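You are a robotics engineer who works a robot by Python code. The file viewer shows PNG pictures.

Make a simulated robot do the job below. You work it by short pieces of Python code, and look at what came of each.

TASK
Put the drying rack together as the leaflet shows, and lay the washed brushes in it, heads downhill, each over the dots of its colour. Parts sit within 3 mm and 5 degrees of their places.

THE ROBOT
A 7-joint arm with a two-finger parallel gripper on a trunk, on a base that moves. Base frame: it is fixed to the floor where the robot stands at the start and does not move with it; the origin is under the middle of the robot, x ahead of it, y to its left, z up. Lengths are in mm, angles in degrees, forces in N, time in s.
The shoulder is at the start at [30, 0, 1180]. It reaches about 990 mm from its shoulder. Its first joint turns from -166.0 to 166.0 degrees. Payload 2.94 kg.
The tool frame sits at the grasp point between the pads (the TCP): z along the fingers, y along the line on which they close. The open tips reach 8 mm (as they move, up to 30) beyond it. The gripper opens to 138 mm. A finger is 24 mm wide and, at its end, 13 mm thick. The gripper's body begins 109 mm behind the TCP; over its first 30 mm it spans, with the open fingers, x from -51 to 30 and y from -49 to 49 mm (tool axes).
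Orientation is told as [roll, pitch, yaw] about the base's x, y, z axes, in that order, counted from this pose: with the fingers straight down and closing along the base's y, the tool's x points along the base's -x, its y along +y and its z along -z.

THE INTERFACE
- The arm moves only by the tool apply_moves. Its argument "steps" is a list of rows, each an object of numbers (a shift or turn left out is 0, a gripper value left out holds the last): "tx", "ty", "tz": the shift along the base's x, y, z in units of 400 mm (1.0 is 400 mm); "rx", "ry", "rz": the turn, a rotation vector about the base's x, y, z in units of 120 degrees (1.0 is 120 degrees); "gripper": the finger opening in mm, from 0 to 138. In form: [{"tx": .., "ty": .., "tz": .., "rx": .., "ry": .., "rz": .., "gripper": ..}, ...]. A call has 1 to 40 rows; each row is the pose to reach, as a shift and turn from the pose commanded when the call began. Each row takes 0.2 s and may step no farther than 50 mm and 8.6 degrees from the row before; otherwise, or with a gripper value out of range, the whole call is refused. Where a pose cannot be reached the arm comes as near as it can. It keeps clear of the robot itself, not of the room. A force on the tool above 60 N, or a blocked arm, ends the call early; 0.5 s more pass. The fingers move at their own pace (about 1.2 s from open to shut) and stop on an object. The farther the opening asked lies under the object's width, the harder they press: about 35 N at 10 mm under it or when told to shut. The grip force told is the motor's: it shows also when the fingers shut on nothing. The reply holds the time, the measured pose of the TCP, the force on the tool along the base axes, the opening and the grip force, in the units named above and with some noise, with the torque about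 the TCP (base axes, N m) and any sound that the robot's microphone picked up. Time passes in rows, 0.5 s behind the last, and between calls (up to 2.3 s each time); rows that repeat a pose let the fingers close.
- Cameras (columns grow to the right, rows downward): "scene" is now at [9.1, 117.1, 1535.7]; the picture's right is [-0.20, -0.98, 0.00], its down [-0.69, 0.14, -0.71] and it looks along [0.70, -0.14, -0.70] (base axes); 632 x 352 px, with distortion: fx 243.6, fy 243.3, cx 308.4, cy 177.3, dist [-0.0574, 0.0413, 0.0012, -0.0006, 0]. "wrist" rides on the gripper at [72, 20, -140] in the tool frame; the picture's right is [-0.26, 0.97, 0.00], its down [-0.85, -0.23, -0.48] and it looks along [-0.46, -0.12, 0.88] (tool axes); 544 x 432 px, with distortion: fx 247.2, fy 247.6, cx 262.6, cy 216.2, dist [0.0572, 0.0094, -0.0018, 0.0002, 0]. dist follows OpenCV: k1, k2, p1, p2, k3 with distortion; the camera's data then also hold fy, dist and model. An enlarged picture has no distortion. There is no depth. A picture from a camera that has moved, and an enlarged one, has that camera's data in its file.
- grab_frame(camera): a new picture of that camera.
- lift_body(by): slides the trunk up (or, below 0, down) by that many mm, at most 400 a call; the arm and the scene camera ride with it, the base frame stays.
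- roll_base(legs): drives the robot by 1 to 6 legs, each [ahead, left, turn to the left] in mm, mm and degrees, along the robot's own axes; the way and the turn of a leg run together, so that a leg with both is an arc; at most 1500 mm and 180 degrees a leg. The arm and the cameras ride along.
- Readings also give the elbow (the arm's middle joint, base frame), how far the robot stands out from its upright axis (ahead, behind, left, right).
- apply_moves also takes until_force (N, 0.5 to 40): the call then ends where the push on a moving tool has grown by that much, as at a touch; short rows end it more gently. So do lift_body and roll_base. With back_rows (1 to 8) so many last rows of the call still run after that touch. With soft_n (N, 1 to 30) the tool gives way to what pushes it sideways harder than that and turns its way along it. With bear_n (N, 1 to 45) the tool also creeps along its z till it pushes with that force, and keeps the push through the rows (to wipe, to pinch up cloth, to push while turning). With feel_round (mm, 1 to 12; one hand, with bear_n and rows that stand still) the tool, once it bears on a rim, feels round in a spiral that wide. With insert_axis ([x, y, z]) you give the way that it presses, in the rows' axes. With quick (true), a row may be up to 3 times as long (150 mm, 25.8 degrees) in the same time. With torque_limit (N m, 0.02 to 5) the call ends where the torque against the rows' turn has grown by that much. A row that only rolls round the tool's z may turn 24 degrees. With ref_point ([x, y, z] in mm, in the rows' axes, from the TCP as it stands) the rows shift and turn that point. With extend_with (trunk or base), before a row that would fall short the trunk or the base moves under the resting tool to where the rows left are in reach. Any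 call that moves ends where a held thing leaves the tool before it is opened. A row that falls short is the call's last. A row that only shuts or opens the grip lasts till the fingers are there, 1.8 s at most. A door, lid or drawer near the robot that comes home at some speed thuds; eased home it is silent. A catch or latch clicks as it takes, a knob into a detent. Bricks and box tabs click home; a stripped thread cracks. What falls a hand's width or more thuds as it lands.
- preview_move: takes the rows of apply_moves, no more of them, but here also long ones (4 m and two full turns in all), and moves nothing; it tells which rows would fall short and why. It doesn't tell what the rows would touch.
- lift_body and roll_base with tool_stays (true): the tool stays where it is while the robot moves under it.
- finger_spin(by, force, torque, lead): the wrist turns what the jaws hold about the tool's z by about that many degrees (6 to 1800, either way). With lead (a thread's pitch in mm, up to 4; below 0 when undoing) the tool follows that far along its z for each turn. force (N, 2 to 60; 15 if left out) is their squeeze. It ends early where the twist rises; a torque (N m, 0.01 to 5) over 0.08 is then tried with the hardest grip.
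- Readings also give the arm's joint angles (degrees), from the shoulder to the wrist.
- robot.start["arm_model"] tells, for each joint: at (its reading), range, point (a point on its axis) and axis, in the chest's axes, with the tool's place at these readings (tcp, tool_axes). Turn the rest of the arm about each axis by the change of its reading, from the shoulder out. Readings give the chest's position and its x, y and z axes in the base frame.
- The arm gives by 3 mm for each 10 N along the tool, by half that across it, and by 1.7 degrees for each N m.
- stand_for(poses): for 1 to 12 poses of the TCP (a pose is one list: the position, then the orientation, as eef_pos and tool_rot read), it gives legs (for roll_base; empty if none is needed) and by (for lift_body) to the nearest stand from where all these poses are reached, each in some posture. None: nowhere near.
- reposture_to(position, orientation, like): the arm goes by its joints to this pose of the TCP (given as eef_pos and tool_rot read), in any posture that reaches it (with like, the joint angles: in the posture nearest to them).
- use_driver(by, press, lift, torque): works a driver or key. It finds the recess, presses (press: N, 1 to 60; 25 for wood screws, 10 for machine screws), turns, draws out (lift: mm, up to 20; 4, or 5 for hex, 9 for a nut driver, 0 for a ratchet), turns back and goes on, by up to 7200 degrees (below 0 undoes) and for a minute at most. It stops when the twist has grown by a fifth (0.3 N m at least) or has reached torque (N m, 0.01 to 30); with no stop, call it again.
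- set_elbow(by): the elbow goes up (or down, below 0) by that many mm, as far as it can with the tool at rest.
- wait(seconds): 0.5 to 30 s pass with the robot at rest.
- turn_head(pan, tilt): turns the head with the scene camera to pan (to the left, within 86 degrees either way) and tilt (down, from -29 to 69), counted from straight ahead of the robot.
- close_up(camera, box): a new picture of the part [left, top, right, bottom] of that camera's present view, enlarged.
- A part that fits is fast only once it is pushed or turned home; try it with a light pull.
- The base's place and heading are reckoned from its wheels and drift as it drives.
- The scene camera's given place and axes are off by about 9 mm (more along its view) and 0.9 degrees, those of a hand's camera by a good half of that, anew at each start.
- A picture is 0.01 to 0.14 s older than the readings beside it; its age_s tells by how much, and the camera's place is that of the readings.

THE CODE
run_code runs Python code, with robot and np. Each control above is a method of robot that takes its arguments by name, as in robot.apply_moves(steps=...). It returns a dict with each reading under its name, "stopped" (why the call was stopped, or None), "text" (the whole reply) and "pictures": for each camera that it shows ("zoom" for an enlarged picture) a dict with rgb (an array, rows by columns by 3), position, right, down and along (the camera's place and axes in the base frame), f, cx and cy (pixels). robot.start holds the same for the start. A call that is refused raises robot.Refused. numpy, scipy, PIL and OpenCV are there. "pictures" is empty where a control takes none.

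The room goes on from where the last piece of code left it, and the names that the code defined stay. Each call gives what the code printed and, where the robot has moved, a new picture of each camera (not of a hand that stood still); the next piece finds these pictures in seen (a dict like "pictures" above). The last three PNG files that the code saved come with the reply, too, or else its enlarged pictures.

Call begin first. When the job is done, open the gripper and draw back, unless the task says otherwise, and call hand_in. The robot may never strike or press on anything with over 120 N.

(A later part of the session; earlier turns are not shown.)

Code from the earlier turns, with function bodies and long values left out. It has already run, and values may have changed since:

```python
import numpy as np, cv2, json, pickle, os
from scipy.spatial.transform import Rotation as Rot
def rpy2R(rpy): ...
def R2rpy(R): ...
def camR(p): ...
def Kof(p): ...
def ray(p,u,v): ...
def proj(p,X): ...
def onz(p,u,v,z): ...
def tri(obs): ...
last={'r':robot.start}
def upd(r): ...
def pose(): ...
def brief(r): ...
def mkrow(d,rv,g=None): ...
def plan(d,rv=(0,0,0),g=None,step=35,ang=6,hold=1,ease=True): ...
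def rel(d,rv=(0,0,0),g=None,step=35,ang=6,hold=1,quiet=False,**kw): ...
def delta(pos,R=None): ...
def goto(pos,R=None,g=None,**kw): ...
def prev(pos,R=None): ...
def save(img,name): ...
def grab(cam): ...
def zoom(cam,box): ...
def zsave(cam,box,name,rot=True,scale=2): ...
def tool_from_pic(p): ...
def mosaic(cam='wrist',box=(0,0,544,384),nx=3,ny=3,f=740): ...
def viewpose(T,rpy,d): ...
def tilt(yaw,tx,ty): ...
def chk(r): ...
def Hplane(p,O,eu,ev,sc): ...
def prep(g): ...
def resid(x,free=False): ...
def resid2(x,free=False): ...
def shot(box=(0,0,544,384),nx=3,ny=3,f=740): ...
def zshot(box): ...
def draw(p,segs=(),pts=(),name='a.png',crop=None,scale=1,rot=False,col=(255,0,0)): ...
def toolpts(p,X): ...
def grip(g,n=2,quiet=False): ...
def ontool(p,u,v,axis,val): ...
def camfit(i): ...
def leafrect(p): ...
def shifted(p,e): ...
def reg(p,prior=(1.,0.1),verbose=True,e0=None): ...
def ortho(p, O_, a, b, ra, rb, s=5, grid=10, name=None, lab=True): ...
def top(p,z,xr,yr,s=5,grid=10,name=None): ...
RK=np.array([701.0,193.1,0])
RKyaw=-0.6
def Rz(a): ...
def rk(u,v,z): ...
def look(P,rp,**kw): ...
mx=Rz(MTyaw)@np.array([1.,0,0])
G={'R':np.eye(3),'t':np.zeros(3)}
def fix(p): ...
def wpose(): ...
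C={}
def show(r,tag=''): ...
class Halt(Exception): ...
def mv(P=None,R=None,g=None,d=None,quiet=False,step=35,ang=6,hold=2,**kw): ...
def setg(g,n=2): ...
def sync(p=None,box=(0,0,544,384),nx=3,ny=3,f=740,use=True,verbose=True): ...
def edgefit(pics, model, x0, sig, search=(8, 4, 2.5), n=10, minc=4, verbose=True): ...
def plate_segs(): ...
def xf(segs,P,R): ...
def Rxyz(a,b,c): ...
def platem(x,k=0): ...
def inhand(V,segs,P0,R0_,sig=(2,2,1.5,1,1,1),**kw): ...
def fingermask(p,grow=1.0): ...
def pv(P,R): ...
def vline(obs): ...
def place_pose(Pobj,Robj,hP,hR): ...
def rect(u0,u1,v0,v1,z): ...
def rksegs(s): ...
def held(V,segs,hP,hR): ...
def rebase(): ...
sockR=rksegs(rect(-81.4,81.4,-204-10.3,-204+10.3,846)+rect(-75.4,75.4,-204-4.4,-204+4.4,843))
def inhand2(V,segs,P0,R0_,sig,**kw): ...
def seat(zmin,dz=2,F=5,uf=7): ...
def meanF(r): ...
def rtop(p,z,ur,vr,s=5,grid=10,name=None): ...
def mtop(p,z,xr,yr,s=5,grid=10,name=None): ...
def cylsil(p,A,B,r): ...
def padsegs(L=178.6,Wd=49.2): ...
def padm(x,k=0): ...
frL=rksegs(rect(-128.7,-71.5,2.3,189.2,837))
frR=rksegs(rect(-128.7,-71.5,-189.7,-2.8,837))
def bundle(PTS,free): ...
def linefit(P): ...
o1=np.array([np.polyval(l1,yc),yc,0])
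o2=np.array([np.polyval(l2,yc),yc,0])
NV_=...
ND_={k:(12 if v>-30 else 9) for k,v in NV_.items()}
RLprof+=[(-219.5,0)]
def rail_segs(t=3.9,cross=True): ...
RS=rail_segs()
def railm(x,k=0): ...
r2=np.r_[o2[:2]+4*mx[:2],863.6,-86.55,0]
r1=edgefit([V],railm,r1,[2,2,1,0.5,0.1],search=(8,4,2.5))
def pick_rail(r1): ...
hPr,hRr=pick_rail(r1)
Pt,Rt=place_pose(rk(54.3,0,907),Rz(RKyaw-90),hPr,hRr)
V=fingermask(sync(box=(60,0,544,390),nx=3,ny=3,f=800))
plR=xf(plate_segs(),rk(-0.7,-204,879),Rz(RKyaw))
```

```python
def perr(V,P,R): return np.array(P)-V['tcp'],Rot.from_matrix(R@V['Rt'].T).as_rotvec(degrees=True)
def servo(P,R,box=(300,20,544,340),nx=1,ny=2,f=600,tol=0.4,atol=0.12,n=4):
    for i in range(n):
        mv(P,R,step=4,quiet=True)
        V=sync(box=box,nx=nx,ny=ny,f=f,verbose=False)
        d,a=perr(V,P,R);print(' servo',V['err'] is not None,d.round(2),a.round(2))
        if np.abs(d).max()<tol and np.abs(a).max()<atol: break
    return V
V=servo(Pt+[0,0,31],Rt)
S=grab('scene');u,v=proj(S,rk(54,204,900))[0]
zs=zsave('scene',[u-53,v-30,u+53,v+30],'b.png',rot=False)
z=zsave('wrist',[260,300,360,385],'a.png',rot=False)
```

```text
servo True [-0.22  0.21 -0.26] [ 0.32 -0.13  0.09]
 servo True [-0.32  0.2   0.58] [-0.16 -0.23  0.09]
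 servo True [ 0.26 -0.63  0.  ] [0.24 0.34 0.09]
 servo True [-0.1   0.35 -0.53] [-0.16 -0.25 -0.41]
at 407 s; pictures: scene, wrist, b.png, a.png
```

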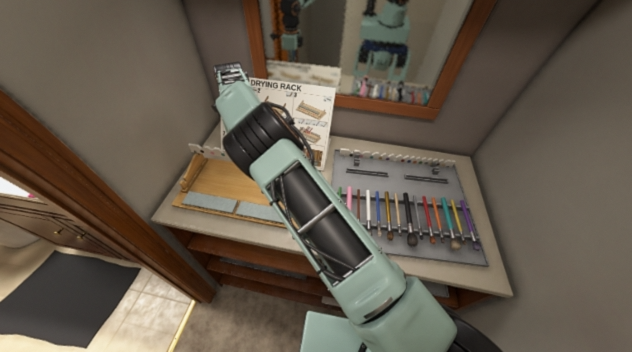

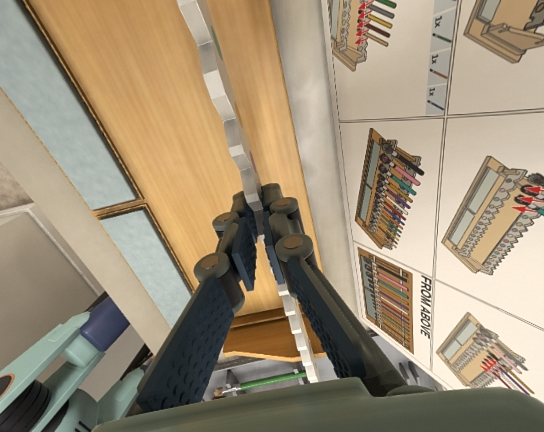

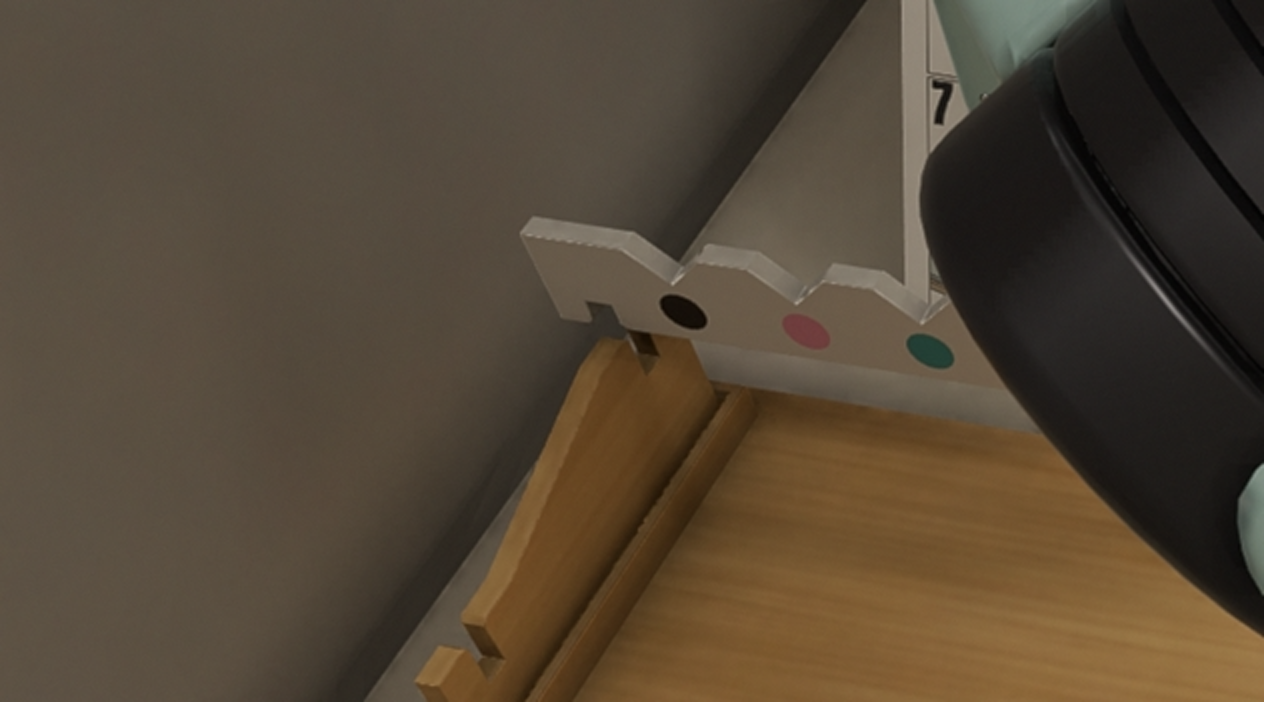

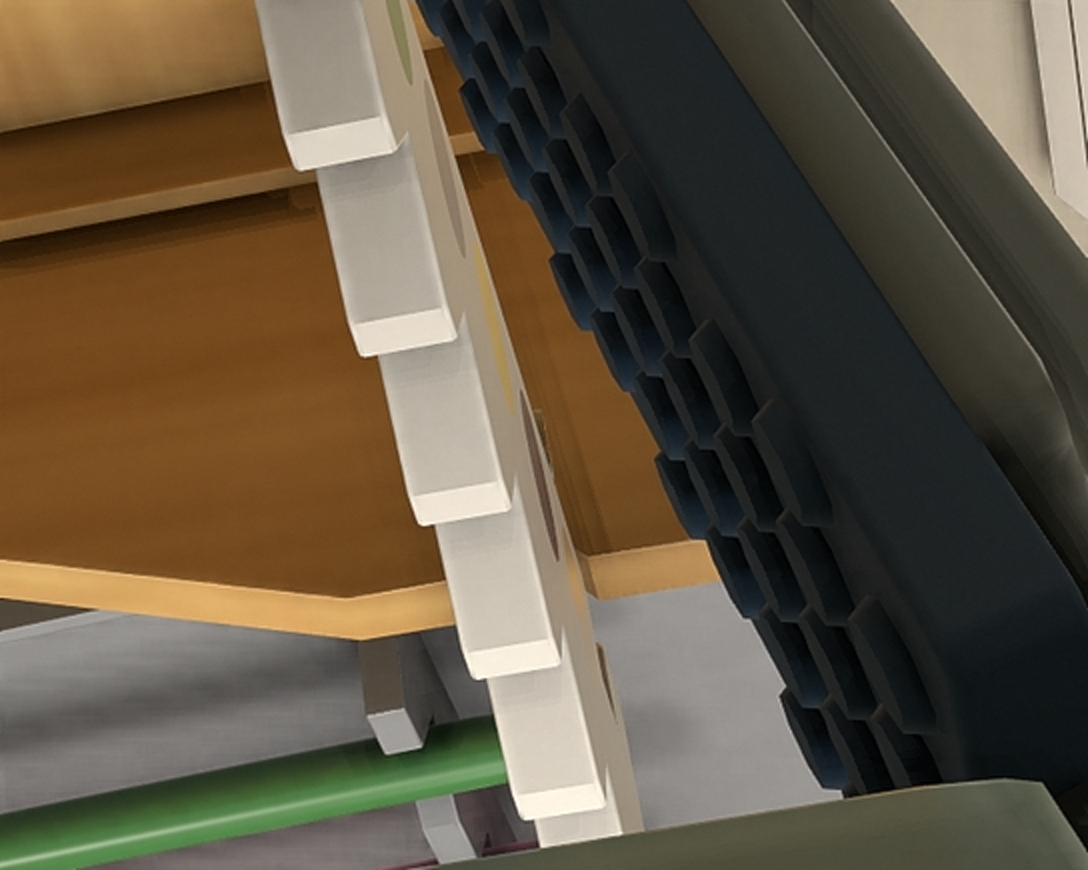

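```python
def nudge(V,P,R,gain=0.5,ga=0.5):
    d,a=perr(V,P,R)
    rel(G['R'].T@d*gain,G['R'].T@a*ga,step=4,hold=2,quiet=True);C['P'],C['R']=np.array(P,float),R
def servo(P,R,box=(300,20,544,340),nx=1,ny=2,f=600,tol=0.6,atol=0.25,n=5,first=True):
    if first: mv(P,R,step=4,quiet=True)
    for i in range(n):
        V=sync(box=box,nx=nx,ny=ny,f=f,verbose=False,use=False)
        d,a=perr(V,P,R);print(' servo',V['err'] is not None,d.round(2),a.round(2))
        if (np.abs(d).max()<tol and np.abs(a).max()<atol) or i==n-1: break
        nudge(V,P,R,0.7,0.5)
    C['P'],C['R']=V['tcp'].copy(),V['Rt'].copy()
    return V
V=servo(Pt+[0,0,31],Rt,first=False)
r=seat(Pt[2]+12,dz=2,F=2.5,uf=5)
V=sync(box=(300,20,544,340),nx=1,ny=2,f=600,use=False);print(perr(V,Pt,Rt))
S=grab('scene');u,v=proj(S,rk(54,204,900))[0]
zs=zsave('scene',[u-53,v-30,u+53,v+30],'b.png',rot=False)
z=zsave('wrist',[260,300,360,385],'a.png',rot=False)
```

```text
servo True [-0.11  0.36 -0.53] [-0.16 -0.25 -0.41]
 servo True [-0.04 -0.33  0.37] [-0.15 -0.26  0.09]
 servo True [-0.04 -0.33  0.39] [-0.15 -0.26  0.09]
 servo True [ 0.02  0.09 -0.05] [0.25 0.32 0.09]
 servo True [0.03 0.12 0.02] [0.25 0.31 0.09]
z 938.3 read [755.9 192.3 938. ] [  0.4  -0.3 -90.8] F [ 0.08 -0.17 -1.  ] T [0.02, -0.03, -0.01] 
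z 936.3 read [754.4 192.7 936.4] [  0.4  -0.3 -90.8] F [ 0.09 -0.04 -1.17] T [-0.02, -0.02, 0.01] 
z 934.3 read [755.1 192.4 933.8] [  0.4  -0.3 -90.8] F [ 0.13 -0.23 -0.77] T [0.0, 0.01, 0.01] 
z 932.3 read [756.9 193.6 931.6] [  0.4  -0.3 -90.8] F [ 0.01 -0.15 -1.25] T [0.03, 0.02, 0.03] 
z 930.3 read [755.1 192.6 930. ] [  0.4  -0.3 -90.8] F [ 0.3  -0.19 -1.37] T [-0.01, -0.01, 0.02] 
z 928.3 read [755.3 193.  927.7] [  0.4  -0.3 -90.8] F [ 0.03 -0.04 -0.83] T [0.03, 0.02, 0.01] 
z 926.3 read [756.  193.2 927. ] [  0.4  -0.2 -90.7] F [-0.09  0.   -1.23] T [0.03, 0.01, 0.02] 
z 924.3 read [755.4 193.5 924.6] [  0.4  -0.3 -90.8] F [-0.28 -0.03 -0.94] T [-0.02, -0.03, 0.01] 
z 922.3 read [755.  192.6 921.5] [  0.4  -0.3 -90.8] F [-0.07 -0.22 -0.92] T [-0.01, -0.02, 0.02] 
z 920.3 read [755.2 192.2 919.1] [  0.4  -0.3 -90.8] F [-0.09 -0.4  -1.05] T [0.03, 0.01, 0.03] 
reg n 114 e [-0.46, -0.52, 1.12, 0.04, 0.05, -0.07] rms 0.08
sync d [-0.28 -0.17 -0.22] [0.01 0.   0.  ]
(array([  0.3 ,   0.3 , -10.76]), array([0.24, 0.31, 0.09]))
at 425 s; pictures: scene, wrist, b.png, a.png
```

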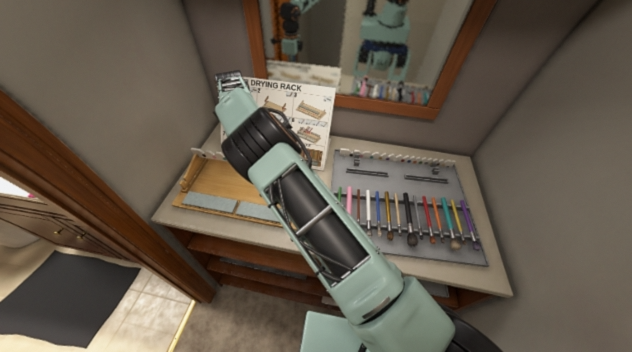

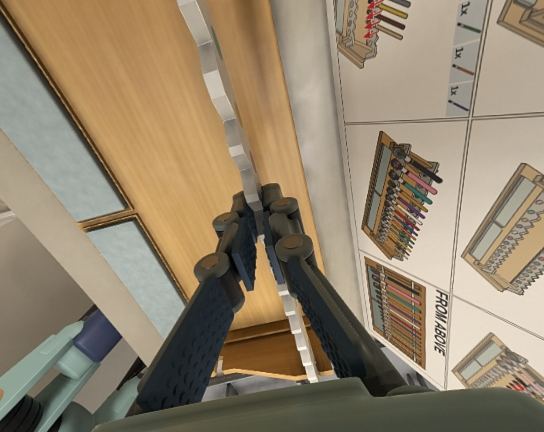

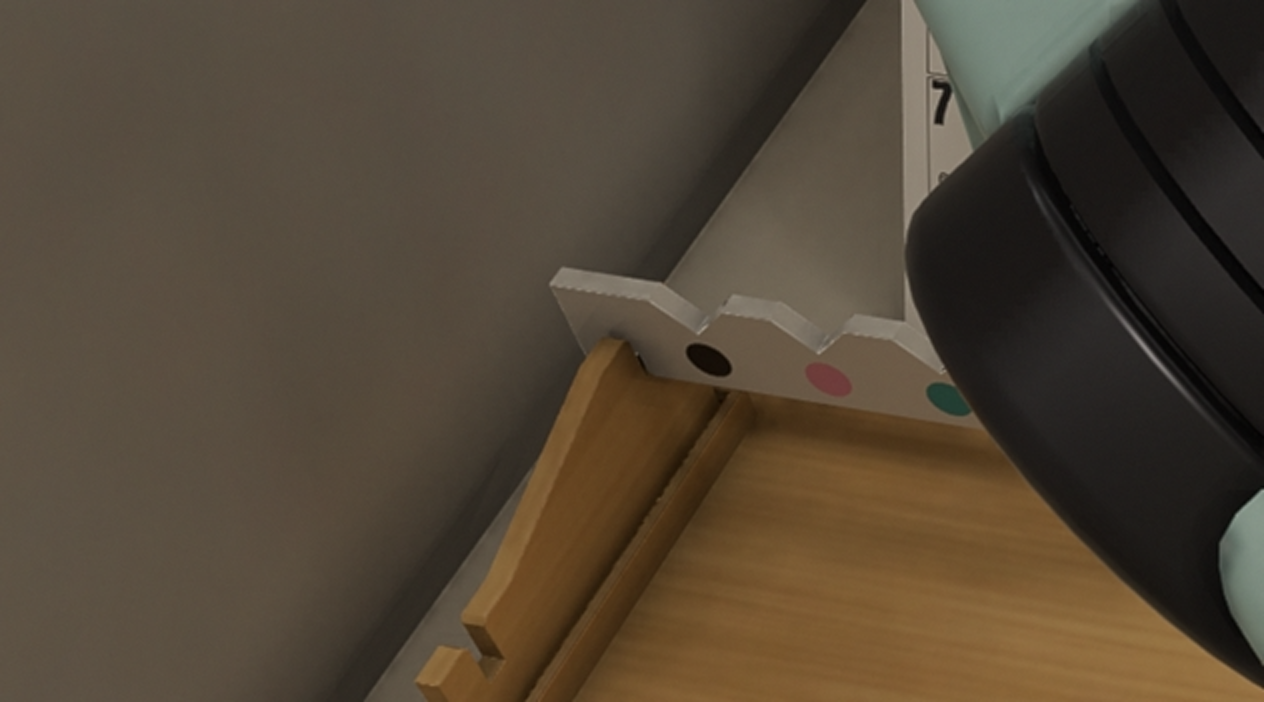

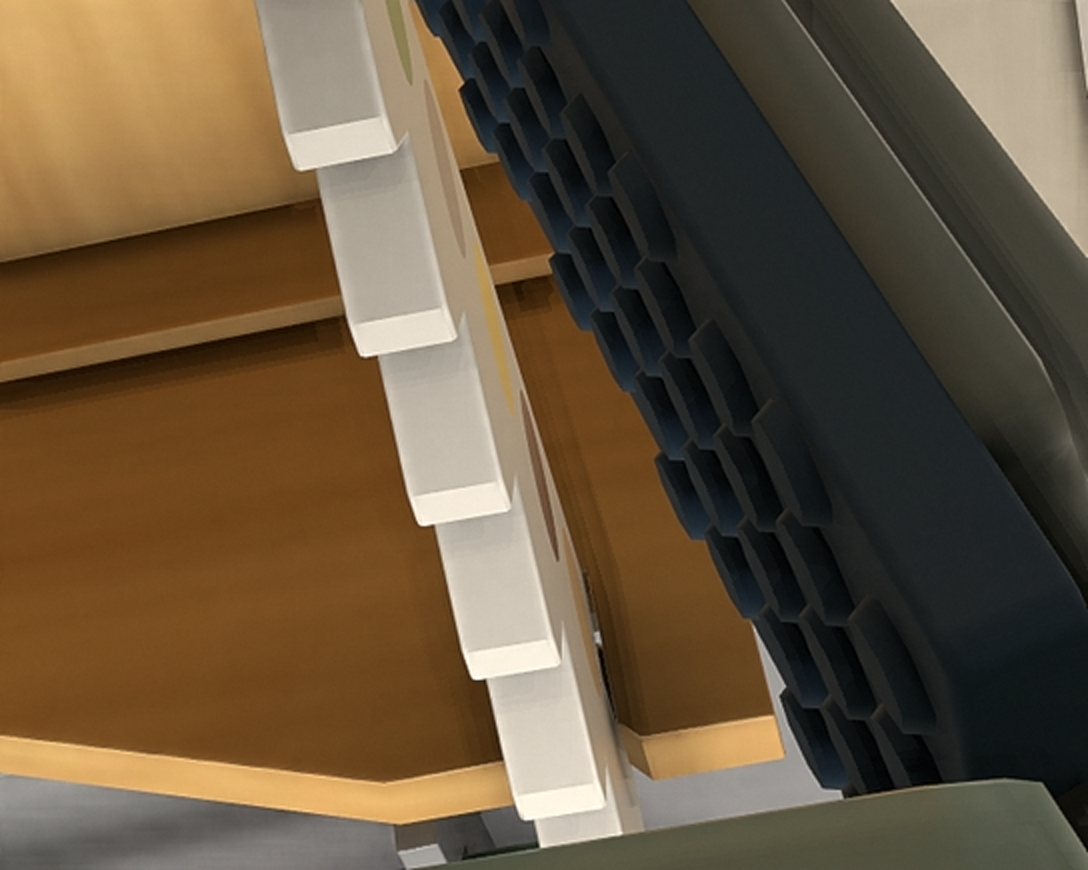

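```python
r=seat(Pt[2]-5,dz=1.5,F=4,uf=7)
V=sync(box=(300,20,544,340),nx=1,ny=2,f=600,use=False);print(perr(V,Pt,Rt))
S=grab('scene');u,v=proj(S,rk(54,204,900))[0]
zs=zsave('scene',[u-53,v-30,u+53,v+30],'b.png',rot=False)
```

```text
z 918.8 read [754.9 192.6 919.7] [  0.4  -0.3 -90.8] F [ 0.32 -0.3  -0.87] T [0.01, 0.02, 0.01] 
z 917.3 read [754.4 193.9 917.1] [  0.4  -0.3 -90.8] F [-0.13  0.18 -1.18] T [0.01, 0.03, 0.0] 
z 915.8 read [755.4 193.2 916.4] [  0.4  -0.3 -90.8] F [ 0.34 -0.03 -1.33] T [0.0, -0.01, -0.05] 
z 914.3 read [756.3 192.9 916.4] [  0.4  -0.3 -90.8] F [ 0.05  0.07 -1.46] T [-0.02, 0.03, 0.03] 
z 912.8 read [754.9 193.1 913.4] [  0.4  -0.2 -90.7] F [ 0.59 -0.22 -1.01] T [0.01, 0.03, 0.04] 
z 911.3 read [754.8 192.8 911.6] [  0.3   0.2 -90.6] F [ 0.05  0.07 -1.14] T [0.03, -0.01, 0.01] 
z 909.8 read [756.1 191.2 910.3] [  0.3   0.1 -90.6] F [-0.12 -0.42 -1.12] T [-0.01, -0.01, 0.0] 
z 908.3 read [755.7 192.5 908.7] [  0.3   0.1 -90.7] F [ 0.12 -0.11 -0.77] T [-0.14, 0.01, 0.02] 
z 906.8 read [755.6 192.5 908.3] [  0.4  -0.1 -90.7] F [ 0.07 -0.02  3.48] T [-0.17, 0.0, -0.02] 
z 905.3 read [755.6 192.6 908.3] [  0.4  -0.1 -90.7] F [ 0.43 -0.46  4.74] T [-0.13, -0.04, -0.05] 
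reg n 105 e [-0.26, 1.24, 0.09, -0.04, 0.15, -0.06] rms 0.12
sync d [0.33 0.16 4.01] [0.27 0.06 0.08]
(array([-0.3 , -0.04,  0.01]), array([-0.01,  0.26,  0.01]))
at 438 s; pictures: scene, wrist, b.png
```

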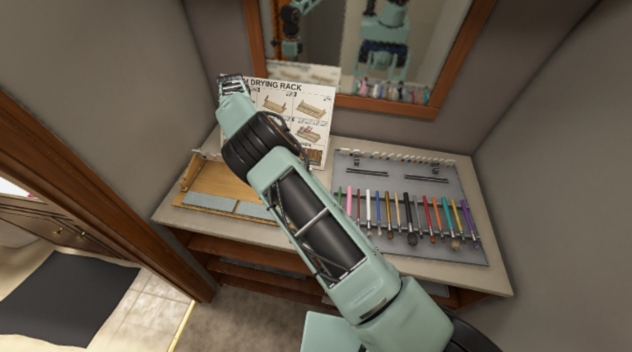

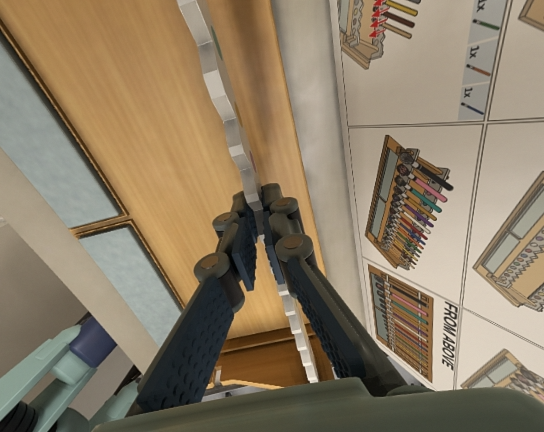

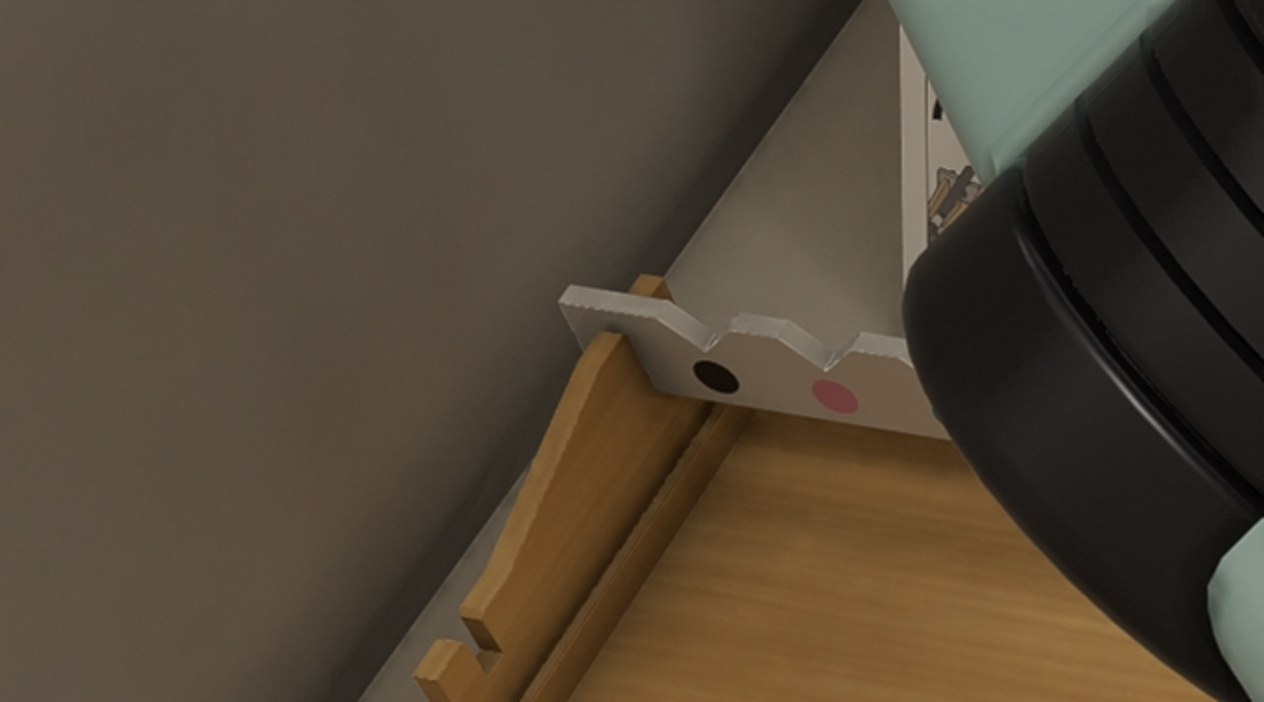

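```python
mv(d=[0,0,2.8],hold=3)
setg(22)
mv(d=[0,0,50],step=8,quiet=True)
mv([730,100,1000],quiet=True)
mv([760,-250,1000],[0,0,-86.55],quiet=True)
pv([r2[0],r2[1],940],[0,0,-86.55]);pv([r2[0],r2[1],864],[0,0,-86.55])
mv([r2[0],r2[1],940],[0,0,-86.55],quiet=True)
mv([r2[0],r2[1],905],step=20);print(last['r']['joint angles'])
V=fingermask(sync(box=(130,0,400,390),nx=2,ny=3,f=900))
r2=edgefit([V],railm,r2,[2,2,1,0.5,0.1],search=(12,4,2.5));draw(V,railm(r2),name='a.png');print(V['Rt'].T@(r2[:3]-V['tcp']))
```

```text
cmd [755.6 192.6 908.1] read [755.5 193.  908.4] [  0.3   0.  -90.7] F [0.3, 0.1, 0.0] T [-0.11, 0.01, -0.02] w 8.2 gf 34.7 elb [465, 6, 1261] 
  >> mean force: [0.76, 0.22, 0.78]
grip cmd [755.6 192.6 908.1] read [753.9 193.2 907.8] [  0.3   0.  -90.7] F [0.2, 0.3, 0.7] T [0.02, -0.01, 0.0] w 22.2 gf 0.2 elb [465, 9, 1262] 
  >> mean force: [0.29, 0.05, 0.36]
every row is in reach
every row is in reach
 cmd [ 933.  -330.6  905. ] read [ 932.  -329.4  907. ] [ -0.4   0.5 -86.1] F [0.2, -0.5, 0.2] T [0.02, -0.01, 0.0] w 22.2 gf 0.1 elb [595, -259, 1240] 
  >> mean force: [-0.16, -0.12, -0.13]
[-2.9, 75.8, -32.1, 34.6, 32.5, 75.3, 71.2]
reg failed 0
nosync pic-cmd [-0.92  1.08  1.47] eef-cmd [-1.01  1.2   2.22] [0.31 0.32 0.38]
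fit [931.89, -331.56, 863.31, -86.54, -0.03] sd [0.02, 0.03, 0.08, 0.01, 0.03] n 253 inl 245 med 0.09
[-1.9  -0.37 42.92]
at 450 s; pictures: scene, wrist, a.png
```

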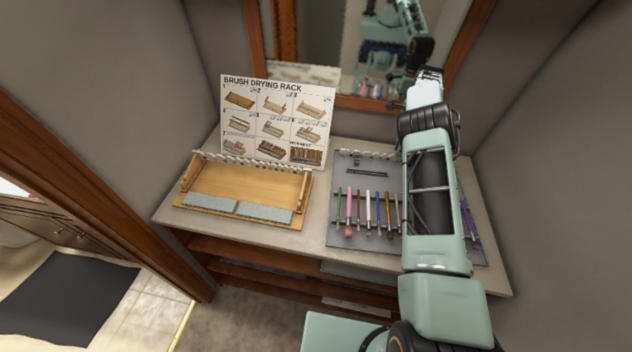

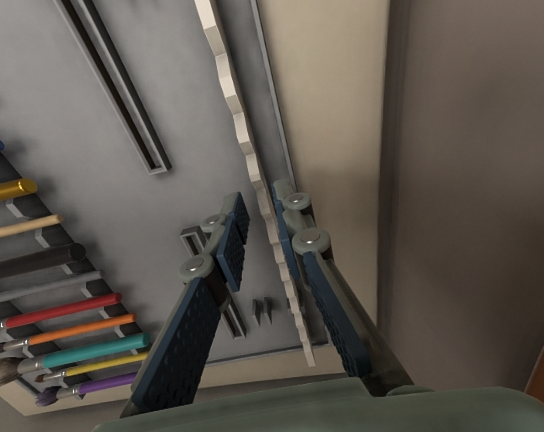

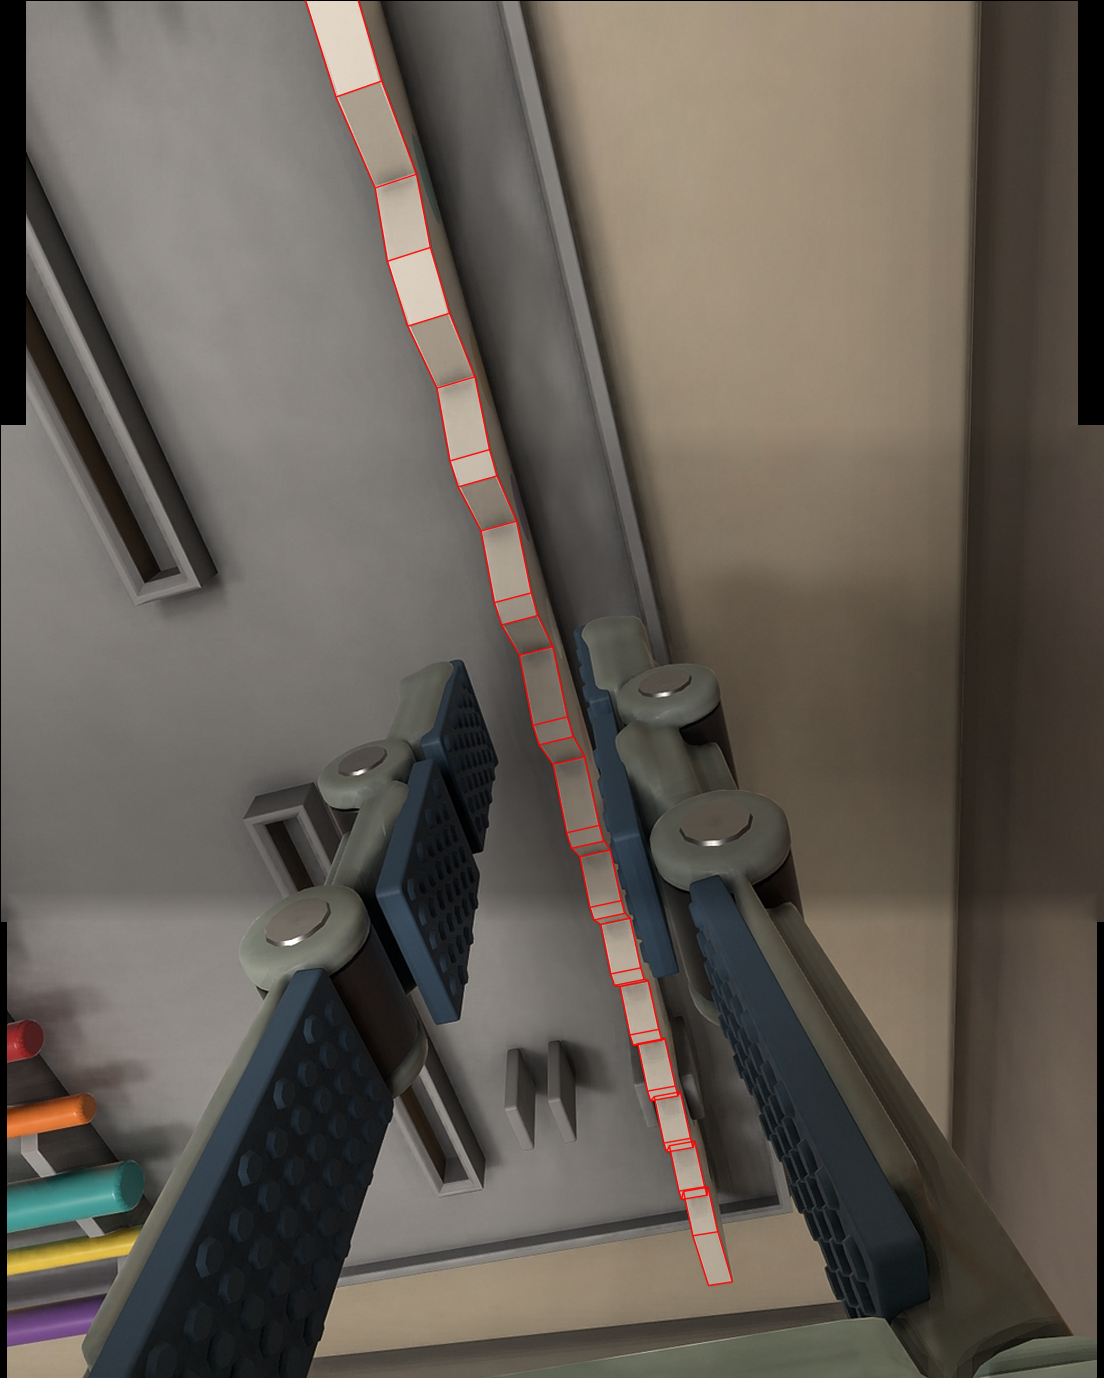

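```python
hPr,hRr=pick_rail(r2)
Pt,Rt=place_pose(rk(-55.7,0,887),Rz(RKyaw-90),hPr,hRr);print(Pt,R2rpy(Rt))
mv([Pt[0],-300,990],Rt,quiet=True)
mv([Pt[0],190,990],Rt,step=30,quiet=True)
mv(Pt+[0,0,42],Rt,step=12)
V=fingermask(sync(box=(60,0,544,390),nx=3,ny=3,f=800))
draw(V,list(sockR)+list(plR)+list(frL)+list(frR)+list(held(V,RS,hPr,hRr))+list(xf(RS,rk(54.3,0,907),Rz(RKyaw-90))),name='a.png');
```

```text
cmd [ 932.5 -331.5  864.8] read [ 933.7 -331.8  863.2] [  0.1  -0.1 -86.7] F [1.2, -0.2, -0.9] T [0.0, 0.02, 0.02] w 22.2 gf 0.1 elb [597, -257, 1221] 
  >> mean force: [0.06, 0.32, -0.01]
reg failed 0
nosync pic-cmd [1.16 0.36 1.02] eef-cmd [ 1.29 -0.2  -1.58] [-0.09 -0.28 -0.23]
fit [932.19, -331.09, 863.8, -86.64, -0.03] sd [0.01, 0.02, 0.05, 0.01, 0.03] n 302 inl 285 med 0.13
[ 0.44 -1.1   0.81] [  0.27  -0.11 -86.77]
grip cmd [ 933.3 -331.5  864.6] read [ 933.8 -331.7  863.3] [  0.1  -0.1 -86.7] F [-0.4, 0.1, -0.1] T [-0.01, -0.01, -0.02] w 11.9 gf 0.1 elb [597, -257, 1221] 
  >> mean force: [0.26, -0.09, -0.01]
grip cmd [ 933.3 -331.5  864.6] read [ 933.4 -331.8  863.1] [  0.   -0.1 -86.7] F [0.1, 0.1, -0.5] T [-0.02, 0.06, 0.0] w 7.9 gf 34.8 elb [597, -257, 1221] 
  >> mean force: [-0.81, 0.0, 0.12]
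reg failed 0
nosync pic-cmd [0.05 0.2  1.03] eef-cmd [ 0.08 -0.35 -1.49] [-0.    0.08  0.01]
fit [0.48, -0.38, 0.66, 0.13, -0.03, -0.0] sd [0.02, 0.02, 0.07, 0.15, 0.03, 0.01] n 233 inl 218 med 0.12
 cmd [ 933.3 -331.5  892.5] read [ 932.3 -331.9  890.5] [  0.1  -0.1 -86.7] F [0.1, 0.2, -1.6] T [0.0, 0.02, -0.02] w 7.9 gf 35.4 elb [596, -257, 1240] 
  >> mean force: [0.3, -0.58, -0.96]
 cmd [ 918.3 -331.5  942.5] read [ 917.2 -333.2  940.8] [ -0.2  -0.1 -86.7] F [0.3, -0.5, -1.5] T [0.0, 0.0, -0.03] w 7.9 gf 35.0 elb [584, -247, 1282] 
  >> mean force: [-0.56, -0.36, -0.86]
reg failed 0
nosync pic-cmd [ 0.34 -2.53 -1.85] eef-cmd [-1.16 -1.89 -1.64] [0.01 0.29 0.02]
fit [0.47, -0.35, 0.65, 0.06, -0.0, 0.01] sd [0.02, 0.02, 0.06, 0.15, 0.03, 0.01] n 243 inl 228 med 0.11
[645.65 193.21 887.66] [  0.38  -0.07 -90.71]
 cmd [645.6 193.2 929.7] read [645.  193.8 930.8] [  0.3   0.3 -90.8] F [-0.2, 0.4, -0.5] T [0.0, 0.01, 0.03] w 7.9 gf 35.0 elb [376, 22, 1355] 
  >> mean force: [0.15, 0.17, -1.34]
reg n 38 e [0.48, 0.18, 0.14, 0.01, -0.01, -0.0] rms 0.05
sync d [-0.25  0.82  1.1 ] [ 0.26 -0.07 -0.06]
at 470 s; pictures: scene, wrist, a.png
```

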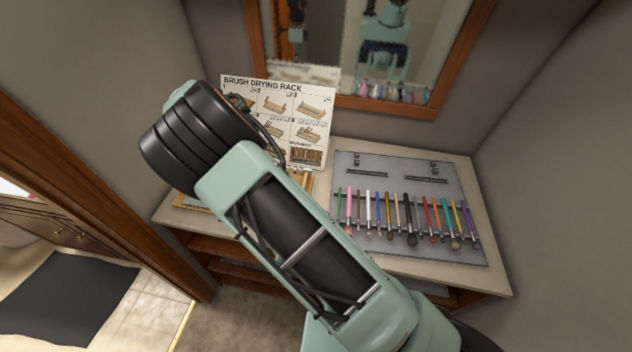

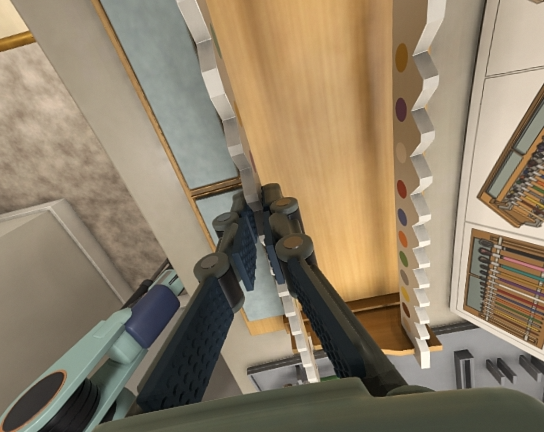

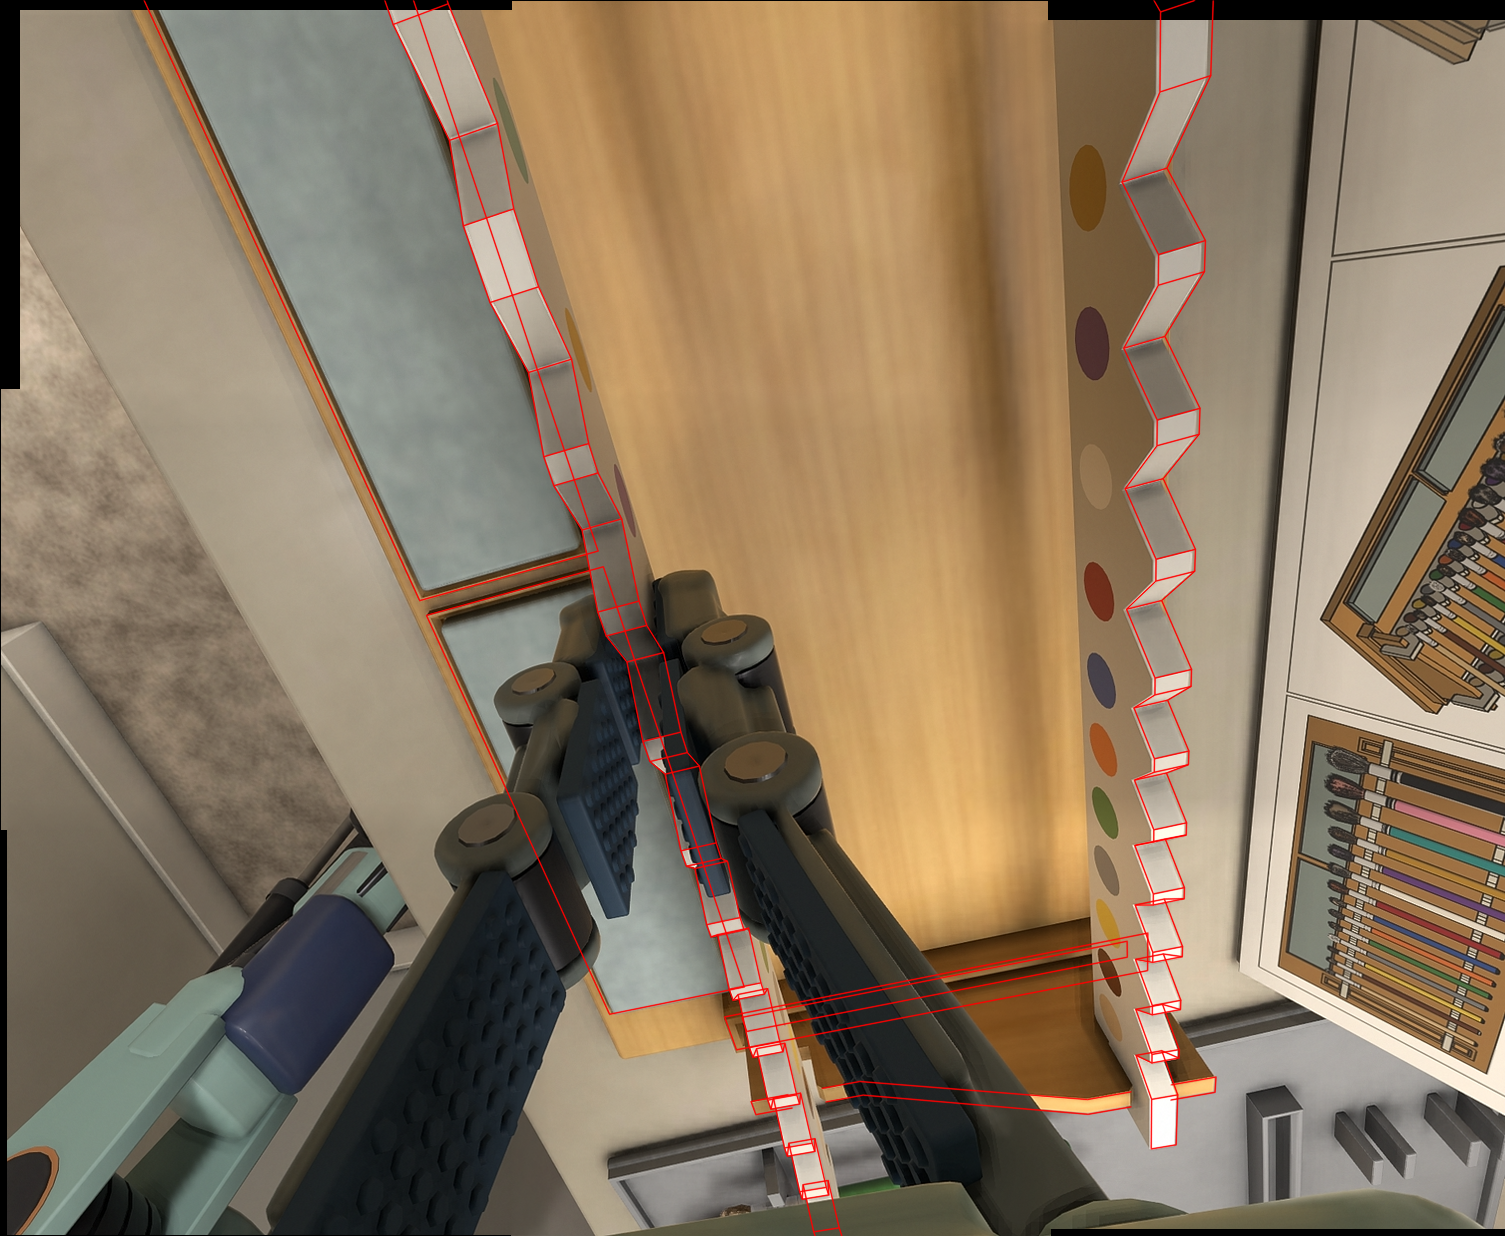

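```python
V=servo(Pt+[0,0,31],Rt,box=(380,20,544,360),nx=1,ny=2,f=600,atol=0.3,n=4)
r=seat(Pt[2]-5,dz=2,F=3,uf=6)
V=sync(box=(380,20,544,360),nx=1,ny=2,f=600,use=False);print(perr(V,Pt,Rt))
z=zsave('wrist',[260,300,360,385],'a.png',rot=False)
```

```text
servo True [-1.33  0.39  0.26] [0.24 0.13 0.07]
 servo True [-0.24  0.57 -0.35] [0.23 0.15 0.05]
z 917.0 read [645.  194.3 917.4] [  0.2  -0.1 -90.7] F [ 0.17  0.13 -1.38] T [0.0, 0.0, 0.0] 
z 915.0 read [644.6 194.4 914.2] [  0.2  -0.1 -90.7] F [-0.09  0.11 -1.02] T [0.02, 0.0, -0.01] 
z 913.0 read [644.1 192.1 912. ] [  0.2  -0.1 -90.7] F [-0.08  0.08 -1.12] T [0.0, 0.0, -0.02] 
z 911.0 read [646.2 193.1 910.7] [  0.2  -0.1 -90.7] F [ 0.16  0.27 -1.11] T [0.01, -0.01, 0.0] 
z 909.0 read [643.8 193.4 907.9] [  0.2  -0.1 -90.7] F [ 0.03 -0.2  -0.89] T [0.01, 0.02, -0.03] 
z 907.0 read [645.4 193.6 905.2] [  0.2  -0.1 -90.7] F [-0.27 -0.31 -0.74] T [-0.01, 0.0, 0.01] 
z 905.0 read [646.8 193.1 903.3] [  0.2  -0.1 -90.7] F [-0.29  0.17 -1.13] T [0.01, 0.02, -0.02] 
z 903.0 read [645.1 193.8 902.5] [  0.2  -0.2 -90.7] F [ 0.07  0.37 -1.02] T [-0.01, -0.03, 0.0] 
z 901.0 read [644.9 193.7 900.7] [  0.2  -0.1 -90.7] F [ 0.22  0.24 -0.98] T [-0.01, 0.0, -0.03] 
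z 899.0 read [644.5 194.3 898.4] [  0.4  -0.2 -90.7] F [ 1.08  0.2  -0.95] T [-0.01, -0.01, 0.0] 
z 897.0 read [644.8 192.4 896.3] [  0.4  -0.2 -90.7] F [ 2.41 -0.31 -0.98] T [-0.05, -0.03, 0.02] 
z 895.0 read [644.8 193.1 894. ] [  0.3  -0.2 -90.6] F [ 0.32  0.06 -0.84] T [0.01, -0.04, 0.01] 
z 893.0 read [644.1 194.2 892.2] [  0.3  -0.2 -90.6] F [ 0.14  0.06 -1.14] T [0.0, -0.01, 0.04] 
z 891.0 read [645.4 193.7 891.1] [  0.3  -0.2 -90.6] F [ 0.05  0.11 -1.16] T [0.02, -0.03, 0.0] 
z 889.0 read [644.  192.7 888.5] [  0.5  -0.2 -90.8] F [ 1.24 -0.28 -0.75] T [0.02, 0.02, 0.05] 
z 887.0 read [643.7 193.8 887.5] [  0.3  -0.1 -90.6] F [0.1  0.17 1.35] T [-0.19, -0.02, -0.08] 
z 885.0 read [643.7 193.8 887.4] [  0.5  -0.1 -90.7] F [-0.43 -0.32  6.52] T [-0.01, 0.04, 0.02] 
reg n 17 e [-0.64, 0.92, -0.02, -0.16, -0.0, -0.02] rms 0.09
sync d [-0.38  0.28  1.86] [ 0.04 -0.1  -0.03]
(array([0.14, 0.28, 0.79]), array([0.18, 0.25, 0.08]))
at 495 s; pictures: scene, wrist, a.png
```

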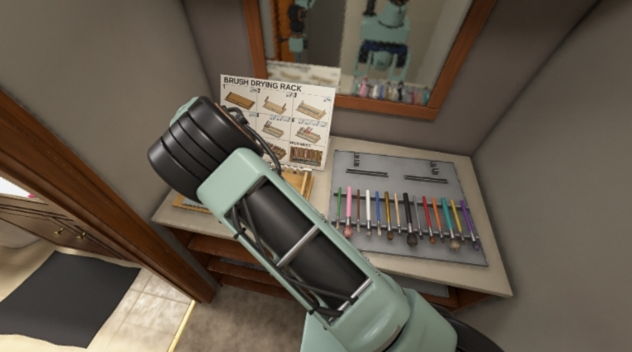

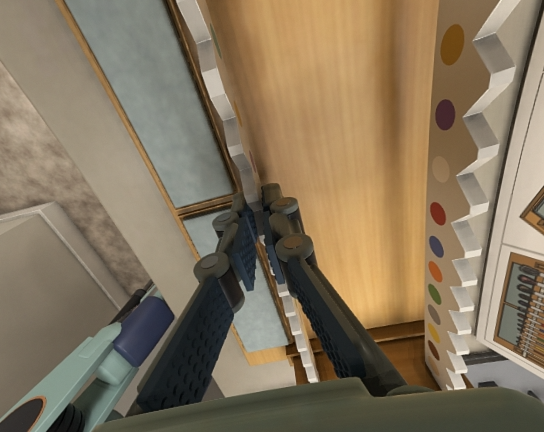

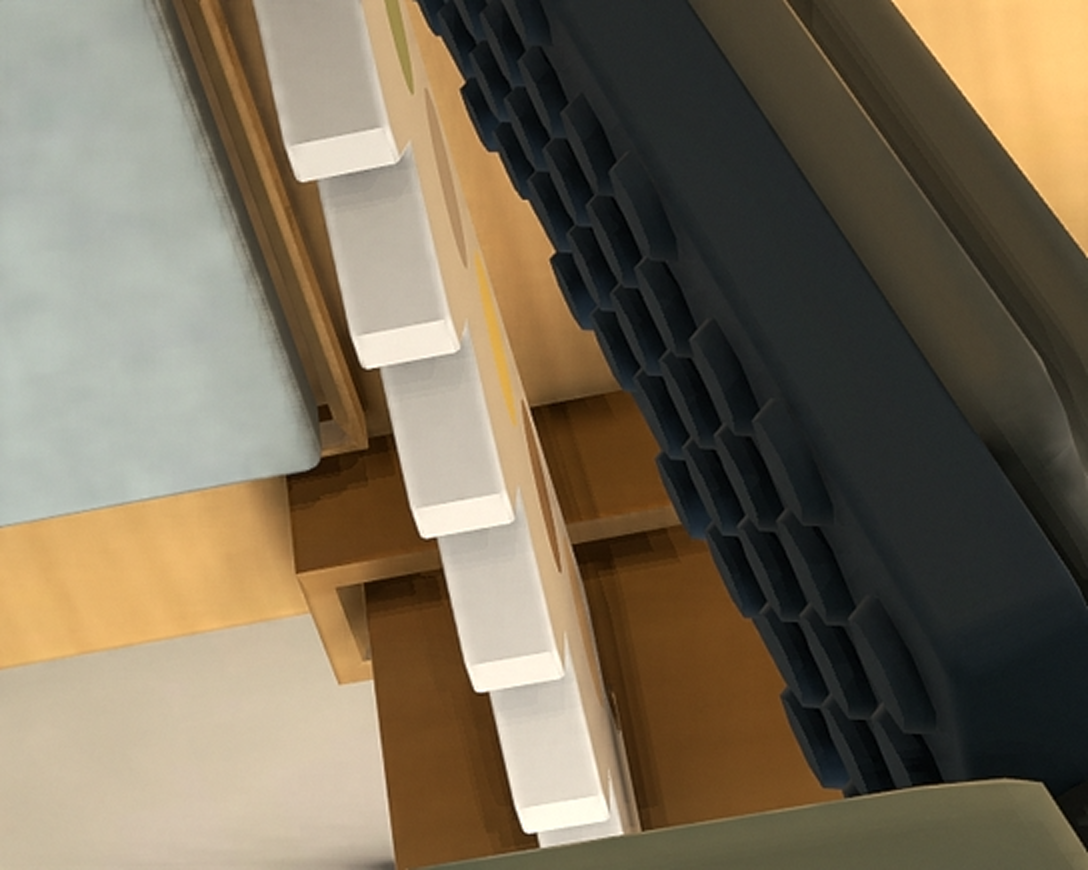

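```python
mv(d=[0,0,2.5],hold=3,quiet=True)
setg(22)
mv(d=[0,0,60],step=8,quiet=True)
mv([660,60,1030],[0,0,-40],quiet=True)
mv([690,-10,1030],[0,0,15],g=138,quiet=True)
r=upd(robot.roll_base(legs=[[-8,190,0]]));chk(r);print(r['stopped'])
V=rebase()
mv([690,190,1020],[0,0,15],quiet=True)
V=fingermask(sync())
fr=edgefit([V],railm,np.r_[rk(-55.7,0,887),RKyaw-90,0],[2,2,2,0.5,0.5],search=(6,3,2.5));print(Rz(-RKyaw)@(fr[:3]-RK))
br=edgefit([V],railm,np.r_[rk(54.3,0,907),RKyaw-90,0],[2,2,2,0.5,0.5],search=(6,3,2.5));print(Rz(-RKyaw)@(br[:3]-RK))
save(V['rgb'],'a.png')
```

```text
grip cmd [645.9 192.6 887.5] read [643.8 193.8 887.5] [  0.3  -0.1 -90.7] F [-0.5, 0.1, 0.0] T [0.0, 0.01, 0.0] w 21.2 gf 0.1 elb [384, 33, 1333] 
  >> mean force: [0.15, 0.16, 0.23]
None
reg n 203 e [0.13, 0.22, 0.96, -0.05, 0.0, 0.1] rms 0.04
G yaw 0.07069738905809508 t [ 1.29 -0.94  0.  ] base now [202.28 -69.69   0.  ] [200.9, -69.0, 0.0]
reg n 190 e [0.0, -0.72, 0.03, -0.04, -0.02, 0.01] rms 0.05
sync d [ 0.43 -0.04 -1.37] [-0.1   0.2  -0.06]
fit [645.09, 193.7, 886.93, -90.6, -0.03] sd [0.02, 0.05, 0.09, 0.01, 0.04] n 264 inl 261 med 0.15
[-55.91   0.02 886.93]
fit [754.85, 192.51, 906.76, -90.6, -0.04] sd [0.09, 0.07, 0.16, 0.05, 0.08] n 166 inl 166 med 0.17
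[ 53.86  -0.03 906.76]
at 508 s; pictures: scene, wrist, a.png
```

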